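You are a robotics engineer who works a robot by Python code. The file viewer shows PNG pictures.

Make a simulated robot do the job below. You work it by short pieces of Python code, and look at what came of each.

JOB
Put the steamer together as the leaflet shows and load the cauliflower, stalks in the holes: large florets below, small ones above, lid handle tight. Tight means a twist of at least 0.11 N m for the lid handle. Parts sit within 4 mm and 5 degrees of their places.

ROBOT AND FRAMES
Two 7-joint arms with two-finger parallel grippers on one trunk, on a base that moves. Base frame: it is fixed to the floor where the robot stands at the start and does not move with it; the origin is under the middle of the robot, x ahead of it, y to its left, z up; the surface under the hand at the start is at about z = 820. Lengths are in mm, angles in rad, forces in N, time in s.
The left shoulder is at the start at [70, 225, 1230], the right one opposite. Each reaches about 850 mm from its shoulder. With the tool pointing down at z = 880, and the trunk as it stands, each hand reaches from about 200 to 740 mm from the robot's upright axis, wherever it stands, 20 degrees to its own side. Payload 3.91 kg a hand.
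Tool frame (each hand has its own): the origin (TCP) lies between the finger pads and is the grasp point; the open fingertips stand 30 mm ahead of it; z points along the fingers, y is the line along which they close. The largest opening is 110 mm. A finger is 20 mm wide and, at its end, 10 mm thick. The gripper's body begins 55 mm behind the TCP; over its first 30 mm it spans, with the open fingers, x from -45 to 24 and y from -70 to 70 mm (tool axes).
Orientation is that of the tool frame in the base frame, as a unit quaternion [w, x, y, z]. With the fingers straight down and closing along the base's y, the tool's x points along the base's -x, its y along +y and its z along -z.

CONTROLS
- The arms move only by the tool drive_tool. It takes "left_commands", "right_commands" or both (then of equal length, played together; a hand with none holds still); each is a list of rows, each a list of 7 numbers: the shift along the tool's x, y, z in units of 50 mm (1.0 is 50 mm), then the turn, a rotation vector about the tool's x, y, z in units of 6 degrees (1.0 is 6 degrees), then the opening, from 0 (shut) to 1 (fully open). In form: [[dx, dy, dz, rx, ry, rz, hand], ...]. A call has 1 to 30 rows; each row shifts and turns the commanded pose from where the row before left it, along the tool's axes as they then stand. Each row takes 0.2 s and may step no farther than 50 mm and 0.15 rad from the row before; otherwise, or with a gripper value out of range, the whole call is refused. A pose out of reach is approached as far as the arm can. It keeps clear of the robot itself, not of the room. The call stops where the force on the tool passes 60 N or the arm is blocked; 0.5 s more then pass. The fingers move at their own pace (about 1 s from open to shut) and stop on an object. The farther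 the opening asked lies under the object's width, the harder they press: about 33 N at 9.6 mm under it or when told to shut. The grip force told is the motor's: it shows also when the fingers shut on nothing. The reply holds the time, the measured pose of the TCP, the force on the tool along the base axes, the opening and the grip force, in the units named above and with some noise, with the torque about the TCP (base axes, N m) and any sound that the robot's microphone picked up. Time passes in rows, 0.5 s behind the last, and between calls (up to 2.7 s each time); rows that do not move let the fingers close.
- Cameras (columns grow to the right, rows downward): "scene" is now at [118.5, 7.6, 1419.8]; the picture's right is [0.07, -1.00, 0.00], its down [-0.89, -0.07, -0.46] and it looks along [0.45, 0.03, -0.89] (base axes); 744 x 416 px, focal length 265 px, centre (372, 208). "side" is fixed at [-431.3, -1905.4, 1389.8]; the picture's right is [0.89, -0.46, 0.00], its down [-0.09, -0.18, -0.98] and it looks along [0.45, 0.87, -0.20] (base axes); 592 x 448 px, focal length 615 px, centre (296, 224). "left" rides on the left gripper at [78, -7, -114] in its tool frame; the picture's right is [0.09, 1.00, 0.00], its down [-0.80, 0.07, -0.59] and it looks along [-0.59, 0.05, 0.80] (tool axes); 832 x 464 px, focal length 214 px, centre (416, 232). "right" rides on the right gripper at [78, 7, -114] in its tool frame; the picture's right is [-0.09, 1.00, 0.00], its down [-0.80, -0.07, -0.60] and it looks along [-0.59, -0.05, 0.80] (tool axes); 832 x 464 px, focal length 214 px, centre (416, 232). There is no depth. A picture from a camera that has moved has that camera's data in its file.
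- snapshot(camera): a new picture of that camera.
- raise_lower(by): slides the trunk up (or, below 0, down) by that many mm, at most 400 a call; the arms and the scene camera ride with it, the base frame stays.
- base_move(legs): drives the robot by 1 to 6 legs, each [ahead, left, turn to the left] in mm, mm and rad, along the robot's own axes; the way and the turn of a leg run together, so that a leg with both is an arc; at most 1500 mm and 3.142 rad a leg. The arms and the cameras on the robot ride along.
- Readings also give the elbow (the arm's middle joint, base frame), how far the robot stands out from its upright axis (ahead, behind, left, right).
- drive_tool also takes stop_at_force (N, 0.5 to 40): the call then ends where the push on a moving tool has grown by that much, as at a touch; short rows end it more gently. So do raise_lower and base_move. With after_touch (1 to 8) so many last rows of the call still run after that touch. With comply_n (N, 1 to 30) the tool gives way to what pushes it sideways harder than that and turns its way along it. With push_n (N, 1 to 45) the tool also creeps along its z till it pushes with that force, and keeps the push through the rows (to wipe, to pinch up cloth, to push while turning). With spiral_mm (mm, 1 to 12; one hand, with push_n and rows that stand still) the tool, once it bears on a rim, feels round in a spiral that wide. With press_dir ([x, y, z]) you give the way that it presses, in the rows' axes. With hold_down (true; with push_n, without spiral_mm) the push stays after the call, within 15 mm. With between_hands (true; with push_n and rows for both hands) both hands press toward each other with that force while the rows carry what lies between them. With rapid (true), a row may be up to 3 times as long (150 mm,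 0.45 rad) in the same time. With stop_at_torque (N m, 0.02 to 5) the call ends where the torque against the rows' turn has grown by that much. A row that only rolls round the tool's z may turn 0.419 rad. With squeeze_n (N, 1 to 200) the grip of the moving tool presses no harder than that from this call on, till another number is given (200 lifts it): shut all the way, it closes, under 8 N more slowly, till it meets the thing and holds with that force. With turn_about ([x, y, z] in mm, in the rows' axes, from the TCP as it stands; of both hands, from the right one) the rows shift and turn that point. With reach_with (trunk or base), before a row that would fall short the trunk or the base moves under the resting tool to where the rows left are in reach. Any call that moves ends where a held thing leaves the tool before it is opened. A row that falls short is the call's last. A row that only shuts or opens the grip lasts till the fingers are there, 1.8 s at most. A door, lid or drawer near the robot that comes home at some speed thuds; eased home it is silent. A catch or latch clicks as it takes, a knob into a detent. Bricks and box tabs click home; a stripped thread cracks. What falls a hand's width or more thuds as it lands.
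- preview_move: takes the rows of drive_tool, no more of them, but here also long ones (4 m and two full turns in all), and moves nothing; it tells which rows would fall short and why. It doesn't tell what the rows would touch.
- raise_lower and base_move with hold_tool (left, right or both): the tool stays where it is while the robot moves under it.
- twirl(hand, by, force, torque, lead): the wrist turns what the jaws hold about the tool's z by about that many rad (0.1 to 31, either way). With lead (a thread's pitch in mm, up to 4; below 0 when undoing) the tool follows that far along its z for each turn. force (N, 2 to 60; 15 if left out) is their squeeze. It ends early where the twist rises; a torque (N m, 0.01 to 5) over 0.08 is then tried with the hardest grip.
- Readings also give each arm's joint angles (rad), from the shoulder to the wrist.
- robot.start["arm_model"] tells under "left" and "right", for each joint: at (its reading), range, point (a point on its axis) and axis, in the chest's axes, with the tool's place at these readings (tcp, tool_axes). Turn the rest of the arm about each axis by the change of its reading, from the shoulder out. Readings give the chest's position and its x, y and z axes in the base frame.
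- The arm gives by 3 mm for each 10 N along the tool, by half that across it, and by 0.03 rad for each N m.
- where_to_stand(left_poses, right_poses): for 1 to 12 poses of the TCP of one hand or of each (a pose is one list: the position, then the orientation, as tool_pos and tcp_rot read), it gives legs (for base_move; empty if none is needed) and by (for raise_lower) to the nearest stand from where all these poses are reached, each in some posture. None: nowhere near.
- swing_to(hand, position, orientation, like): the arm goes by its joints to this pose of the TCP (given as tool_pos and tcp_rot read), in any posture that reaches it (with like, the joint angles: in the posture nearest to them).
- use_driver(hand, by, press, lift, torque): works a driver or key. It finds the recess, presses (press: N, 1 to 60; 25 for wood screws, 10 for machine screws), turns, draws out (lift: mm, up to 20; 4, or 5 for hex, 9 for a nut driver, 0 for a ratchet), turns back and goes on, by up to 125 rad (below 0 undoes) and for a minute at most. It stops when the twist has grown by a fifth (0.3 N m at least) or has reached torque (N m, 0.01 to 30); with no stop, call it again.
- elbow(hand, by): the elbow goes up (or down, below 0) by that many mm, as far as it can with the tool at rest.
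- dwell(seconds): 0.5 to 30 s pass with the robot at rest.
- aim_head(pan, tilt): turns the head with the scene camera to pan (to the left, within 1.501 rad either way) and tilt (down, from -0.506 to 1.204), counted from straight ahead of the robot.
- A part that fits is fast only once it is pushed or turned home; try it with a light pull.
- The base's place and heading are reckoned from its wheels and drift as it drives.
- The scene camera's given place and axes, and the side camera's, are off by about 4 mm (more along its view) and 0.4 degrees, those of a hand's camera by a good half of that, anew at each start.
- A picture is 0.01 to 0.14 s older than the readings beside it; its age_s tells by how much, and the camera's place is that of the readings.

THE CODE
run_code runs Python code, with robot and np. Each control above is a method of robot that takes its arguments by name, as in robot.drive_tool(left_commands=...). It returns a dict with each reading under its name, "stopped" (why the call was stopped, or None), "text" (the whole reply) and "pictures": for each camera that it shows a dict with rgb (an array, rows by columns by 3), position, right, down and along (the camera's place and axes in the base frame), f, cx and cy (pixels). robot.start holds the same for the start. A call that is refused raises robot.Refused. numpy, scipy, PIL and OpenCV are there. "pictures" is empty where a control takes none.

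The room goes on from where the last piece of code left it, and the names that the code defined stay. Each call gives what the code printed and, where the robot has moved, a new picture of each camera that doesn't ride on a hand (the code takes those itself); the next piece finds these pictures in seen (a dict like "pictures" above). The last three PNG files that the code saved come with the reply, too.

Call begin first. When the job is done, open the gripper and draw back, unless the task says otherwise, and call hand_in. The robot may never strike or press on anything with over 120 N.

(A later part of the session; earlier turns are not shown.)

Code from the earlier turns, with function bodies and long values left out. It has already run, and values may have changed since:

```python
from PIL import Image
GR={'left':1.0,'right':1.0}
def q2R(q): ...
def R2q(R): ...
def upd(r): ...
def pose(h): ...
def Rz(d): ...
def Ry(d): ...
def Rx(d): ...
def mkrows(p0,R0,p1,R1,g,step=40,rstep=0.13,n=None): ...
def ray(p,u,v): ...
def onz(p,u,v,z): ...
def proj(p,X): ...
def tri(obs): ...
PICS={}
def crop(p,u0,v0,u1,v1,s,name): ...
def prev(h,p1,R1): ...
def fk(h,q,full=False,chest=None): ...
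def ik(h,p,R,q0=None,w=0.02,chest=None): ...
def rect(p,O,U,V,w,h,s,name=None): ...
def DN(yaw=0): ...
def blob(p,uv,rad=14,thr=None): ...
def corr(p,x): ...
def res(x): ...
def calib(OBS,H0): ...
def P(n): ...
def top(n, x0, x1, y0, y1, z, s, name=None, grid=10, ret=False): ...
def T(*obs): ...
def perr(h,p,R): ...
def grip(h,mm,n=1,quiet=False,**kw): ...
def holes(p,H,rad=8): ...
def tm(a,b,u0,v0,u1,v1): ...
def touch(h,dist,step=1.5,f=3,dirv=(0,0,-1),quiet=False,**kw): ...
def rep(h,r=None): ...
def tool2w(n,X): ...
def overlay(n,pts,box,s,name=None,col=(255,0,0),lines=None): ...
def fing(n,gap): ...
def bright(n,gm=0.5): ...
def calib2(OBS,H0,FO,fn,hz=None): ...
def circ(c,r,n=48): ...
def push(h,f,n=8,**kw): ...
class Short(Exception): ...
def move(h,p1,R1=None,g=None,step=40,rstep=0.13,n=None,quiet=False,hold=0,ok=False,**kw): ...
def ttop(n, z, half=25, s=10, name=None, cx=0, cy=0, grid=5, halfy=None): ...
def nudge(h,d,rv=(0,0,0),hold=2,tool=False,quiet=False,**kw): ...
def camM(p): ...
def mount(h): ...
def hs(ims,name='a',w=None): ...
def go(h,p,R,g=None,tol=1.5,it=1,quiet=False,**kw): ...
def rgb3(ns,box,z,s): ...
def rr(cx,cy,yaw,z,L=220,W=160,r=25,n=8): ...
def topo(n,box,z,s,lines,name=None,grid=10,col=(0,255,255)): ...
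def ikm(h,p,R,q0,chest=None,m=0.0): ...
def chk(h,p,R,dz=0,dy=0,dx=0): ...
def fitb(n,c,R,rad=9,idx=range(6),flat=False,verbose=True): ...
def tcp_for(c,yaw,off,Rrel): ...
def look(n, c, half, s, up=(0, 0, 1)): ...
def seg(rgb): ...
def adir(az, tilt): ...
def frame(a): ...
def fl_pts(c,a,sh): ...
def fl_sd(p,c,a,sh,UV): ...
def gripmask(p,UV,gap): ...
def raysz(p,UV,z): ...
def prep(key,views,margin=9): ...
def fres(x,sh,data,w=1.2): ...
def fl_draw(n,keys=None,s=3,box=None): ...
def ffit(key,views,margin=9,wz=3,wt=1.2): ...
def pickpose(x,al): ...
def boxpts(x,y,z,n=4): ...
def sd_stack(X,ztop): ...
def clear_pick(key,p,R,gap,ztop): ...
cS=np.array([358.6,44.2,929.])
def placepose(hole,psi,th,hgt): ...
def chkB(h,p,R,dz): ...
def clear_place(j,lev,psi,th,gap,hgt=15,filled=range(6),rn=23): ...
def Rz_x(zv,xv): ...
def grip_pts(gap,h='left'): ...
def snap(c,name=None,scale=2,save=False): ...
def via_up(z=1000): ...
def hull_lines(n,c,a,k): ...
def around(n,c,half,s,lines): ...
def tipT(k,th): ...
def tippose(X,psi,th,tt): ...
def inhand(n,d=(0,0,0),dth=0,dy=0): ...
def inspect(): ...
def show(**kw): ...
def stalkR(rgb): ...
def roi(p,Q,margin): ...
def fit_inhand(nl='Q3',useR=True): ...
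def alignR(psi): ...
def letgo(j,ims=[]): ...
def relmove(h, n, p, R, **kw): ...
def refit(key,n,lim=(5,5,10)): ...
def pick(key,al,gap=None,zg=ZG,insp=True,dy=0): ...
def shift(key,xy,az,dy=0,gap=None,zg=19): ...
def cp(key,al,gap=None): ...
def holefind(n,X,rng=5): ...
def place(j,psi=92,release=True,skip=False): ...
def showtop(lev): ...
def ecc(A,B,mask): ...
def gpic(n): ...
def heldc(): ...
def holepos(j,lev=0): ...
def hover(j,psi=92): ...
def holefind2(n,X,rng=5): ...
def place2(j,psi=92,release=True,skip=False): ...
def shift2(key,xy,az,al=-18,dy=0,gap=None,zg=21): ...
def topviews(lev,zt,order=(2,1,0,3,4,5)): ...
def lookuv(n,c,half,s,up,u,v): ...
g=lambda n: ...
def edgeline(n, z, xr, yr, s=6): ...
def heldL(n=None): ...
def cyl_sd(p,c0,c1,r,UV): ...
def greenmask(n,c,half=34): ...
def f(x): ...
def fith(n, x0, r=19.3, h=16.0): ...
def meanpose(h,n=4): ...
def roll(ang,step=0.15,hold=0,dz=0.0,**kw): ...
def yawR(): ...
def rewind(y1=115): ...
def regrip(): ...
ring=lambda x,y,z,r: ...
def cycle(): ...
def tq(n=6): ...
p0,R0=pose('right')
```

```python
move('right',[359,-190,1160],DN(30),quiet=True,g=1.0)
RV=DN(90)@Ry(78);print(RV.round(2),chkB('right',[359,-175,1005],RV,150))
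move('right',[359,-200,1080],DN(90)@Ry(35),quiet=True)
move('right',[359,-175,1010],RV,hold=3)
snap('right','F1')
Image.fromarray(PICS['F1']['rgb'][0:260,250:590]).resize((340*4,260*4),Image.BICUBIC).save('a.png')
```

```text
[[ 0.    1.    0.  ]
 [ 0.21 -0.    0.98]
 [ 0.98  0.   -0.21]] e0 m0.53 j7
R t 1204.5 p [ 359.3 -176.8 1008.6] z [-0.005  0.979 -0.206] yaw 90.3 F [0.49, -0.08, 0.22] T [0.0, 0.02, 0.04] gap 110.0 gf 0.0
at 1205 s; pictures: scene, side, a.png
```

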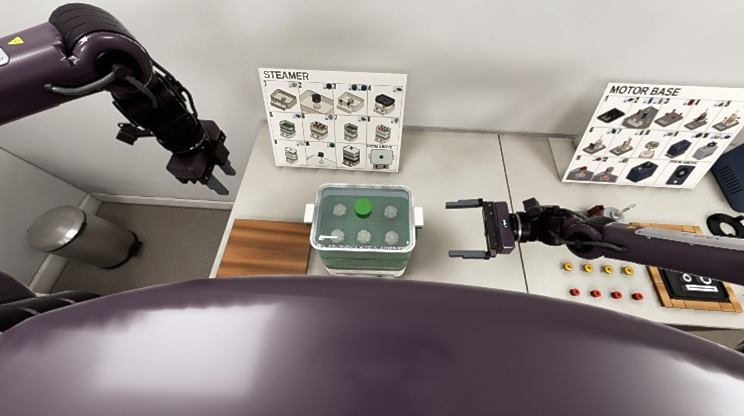

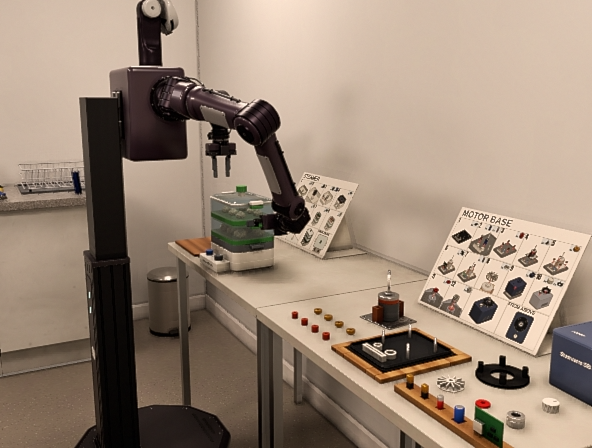

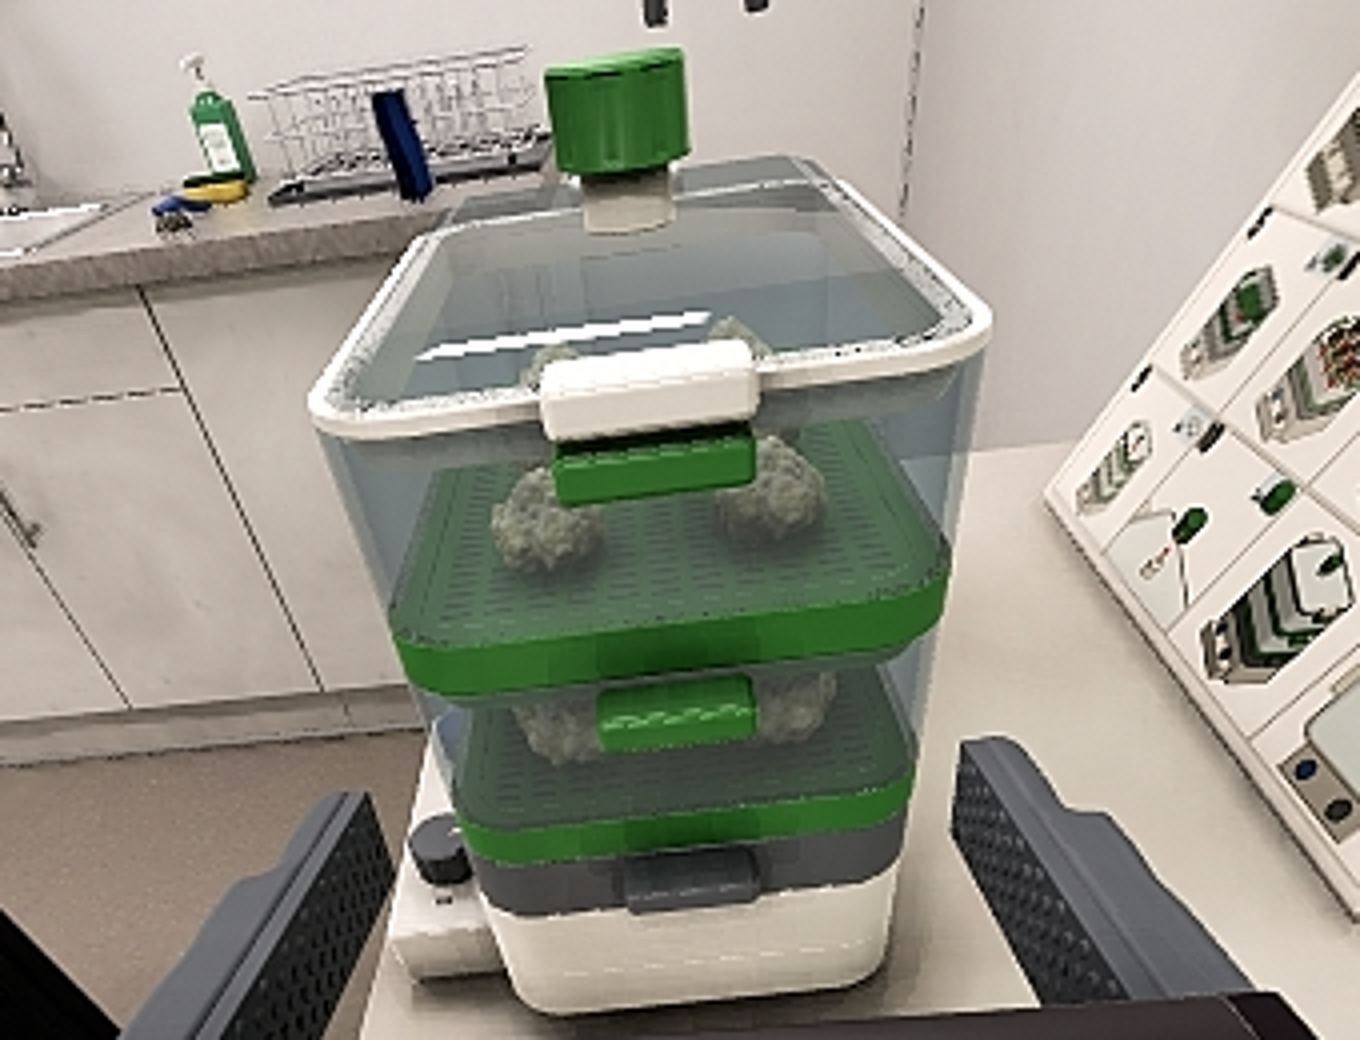

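```python
move('right',[359,-230,1080],DN(90)@Ry(35),quiet=True)
move('right',[370,-290,1110],DN(0),hold=1)
move('left',[380,360,1120],DN(90),g=1.0,hold=4)
r=upd(robot.raise_lower(by=-130,hold_tool='both'));rep('right');rep('left')
snap('side','sd');Image.fromarray(look('sd',cS+[-10,0,40],(190,165),3.2)).save('a.png')
snap('scene','s');Image.fromarray(PICS['s']['rgb'][100:290,265:465]).resize((1000,950),Image.BICUBIC).save('b.png')
```

```text
R t 1209.2 p [ 370.3 -288.2 1111.1] z [-0.004 -0.002 -1.   ] yaw -0.1 F [0.4, -0.3, -0.3] T [0.03, 0.01, 0.02] gap 110.0 gf 0.0
L t 1210.5 p [ 380.5  359.1 1119.6] z [ 0.003  0.    -1.   ] yaw 90.1 F [-0.22, 0.26, -0.28] T [-0.02, -0.02, 0.04] gap 110.1 gf 0.0
R t 1212.1 p [ 370.1 -288.  1111. ] z [ 0.  0. -1.] yaw 0.1 F [0.6, -0.3, 0.0] T [0.02, 0.0, 0.0] gap 110.0 gf 0.0
    >> left hand out of reach, approached as far as the arm can: row 1
L t 1212.1 p [ 381.5  358.9 1119.8] z [ 0.    -0.003 -1.   ] yaw 90.0 F [-0.5, -0.1, 0.2] T [-0.03, 0.02, 0.01] gap 110.1 gf 0.0
    >> left hand out of reach, approached as far as the arm can: row 1
at 1212 s; pictures: scene, side, a.png, b.png
```

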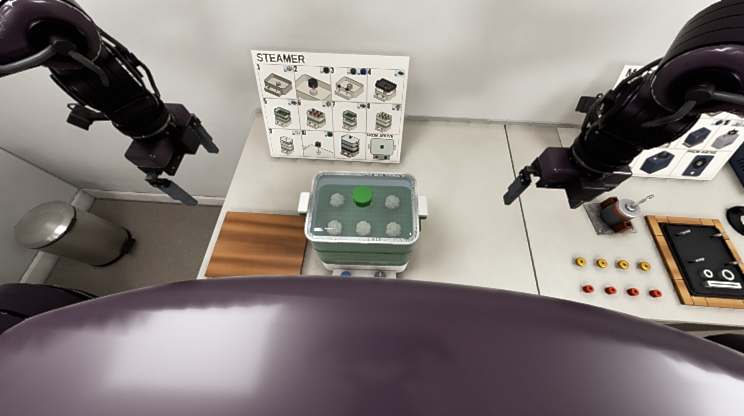

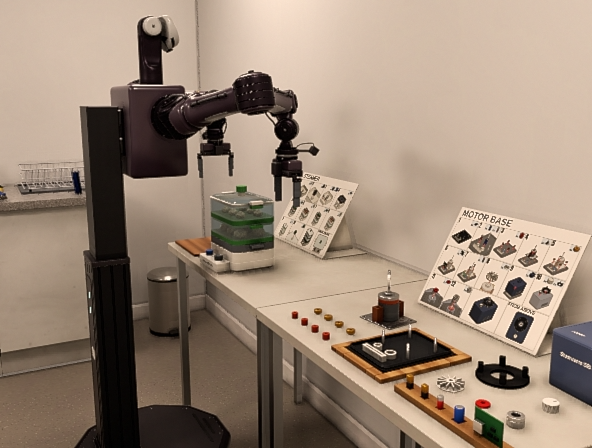

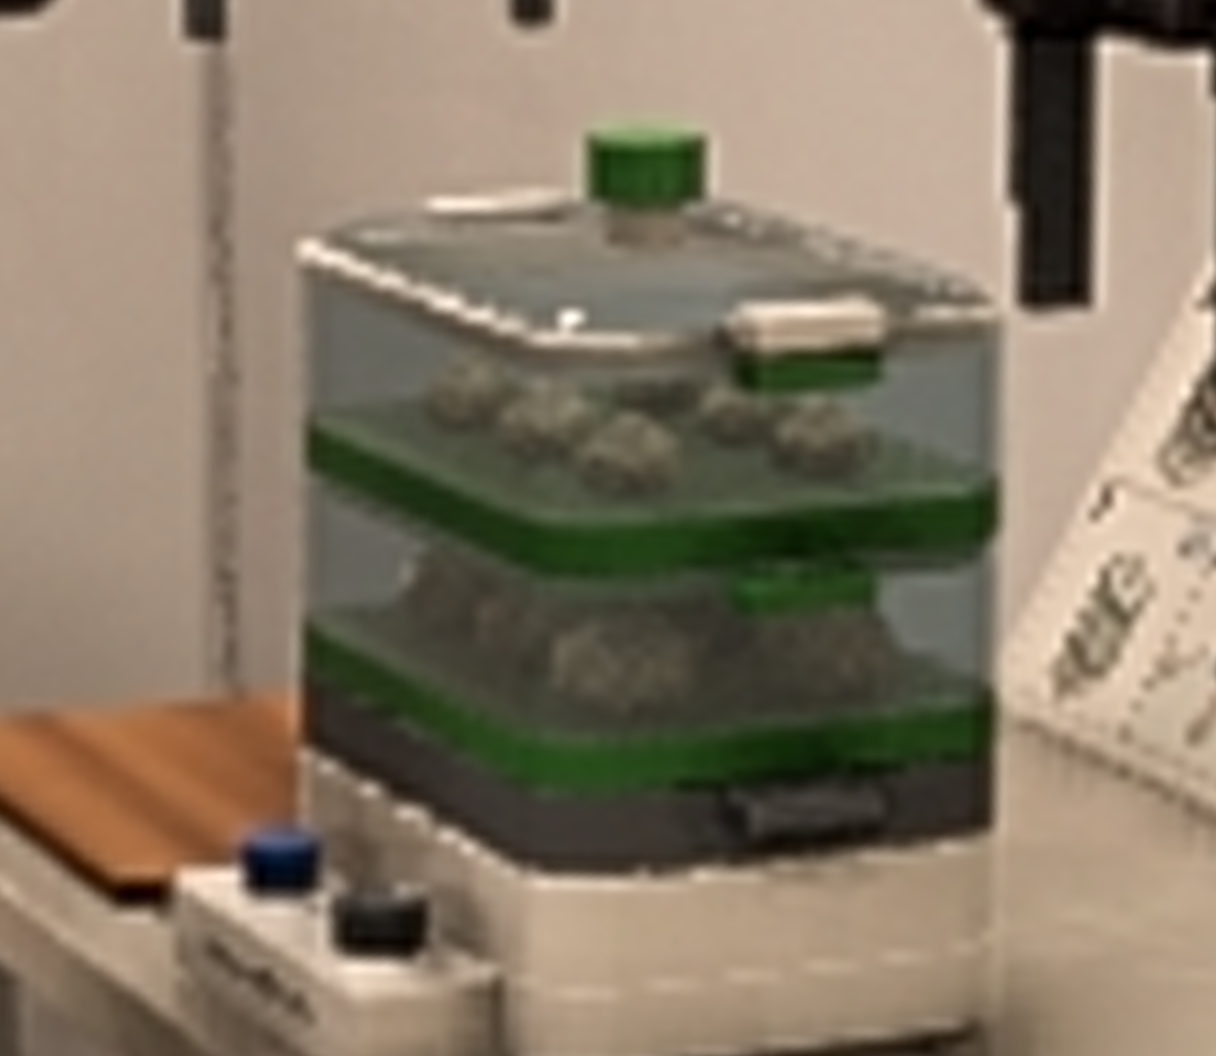

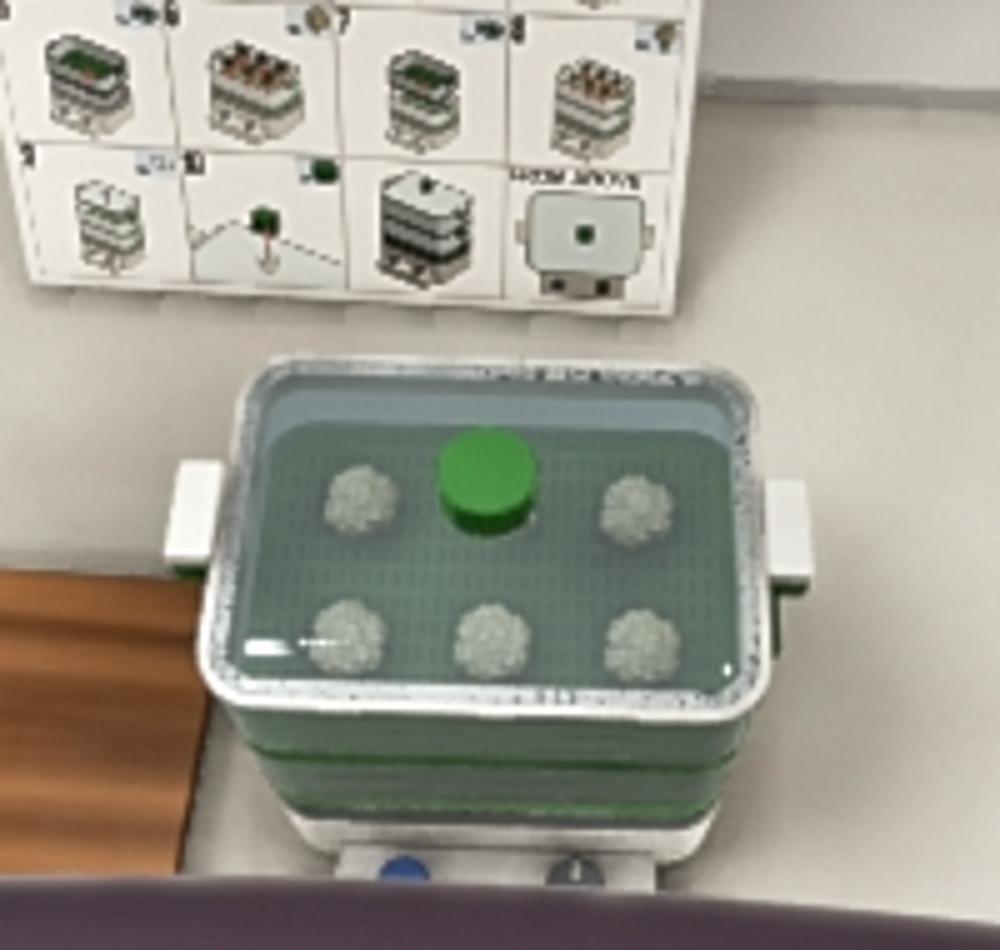

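Request:
hand_in()

```text
Handed in.
```

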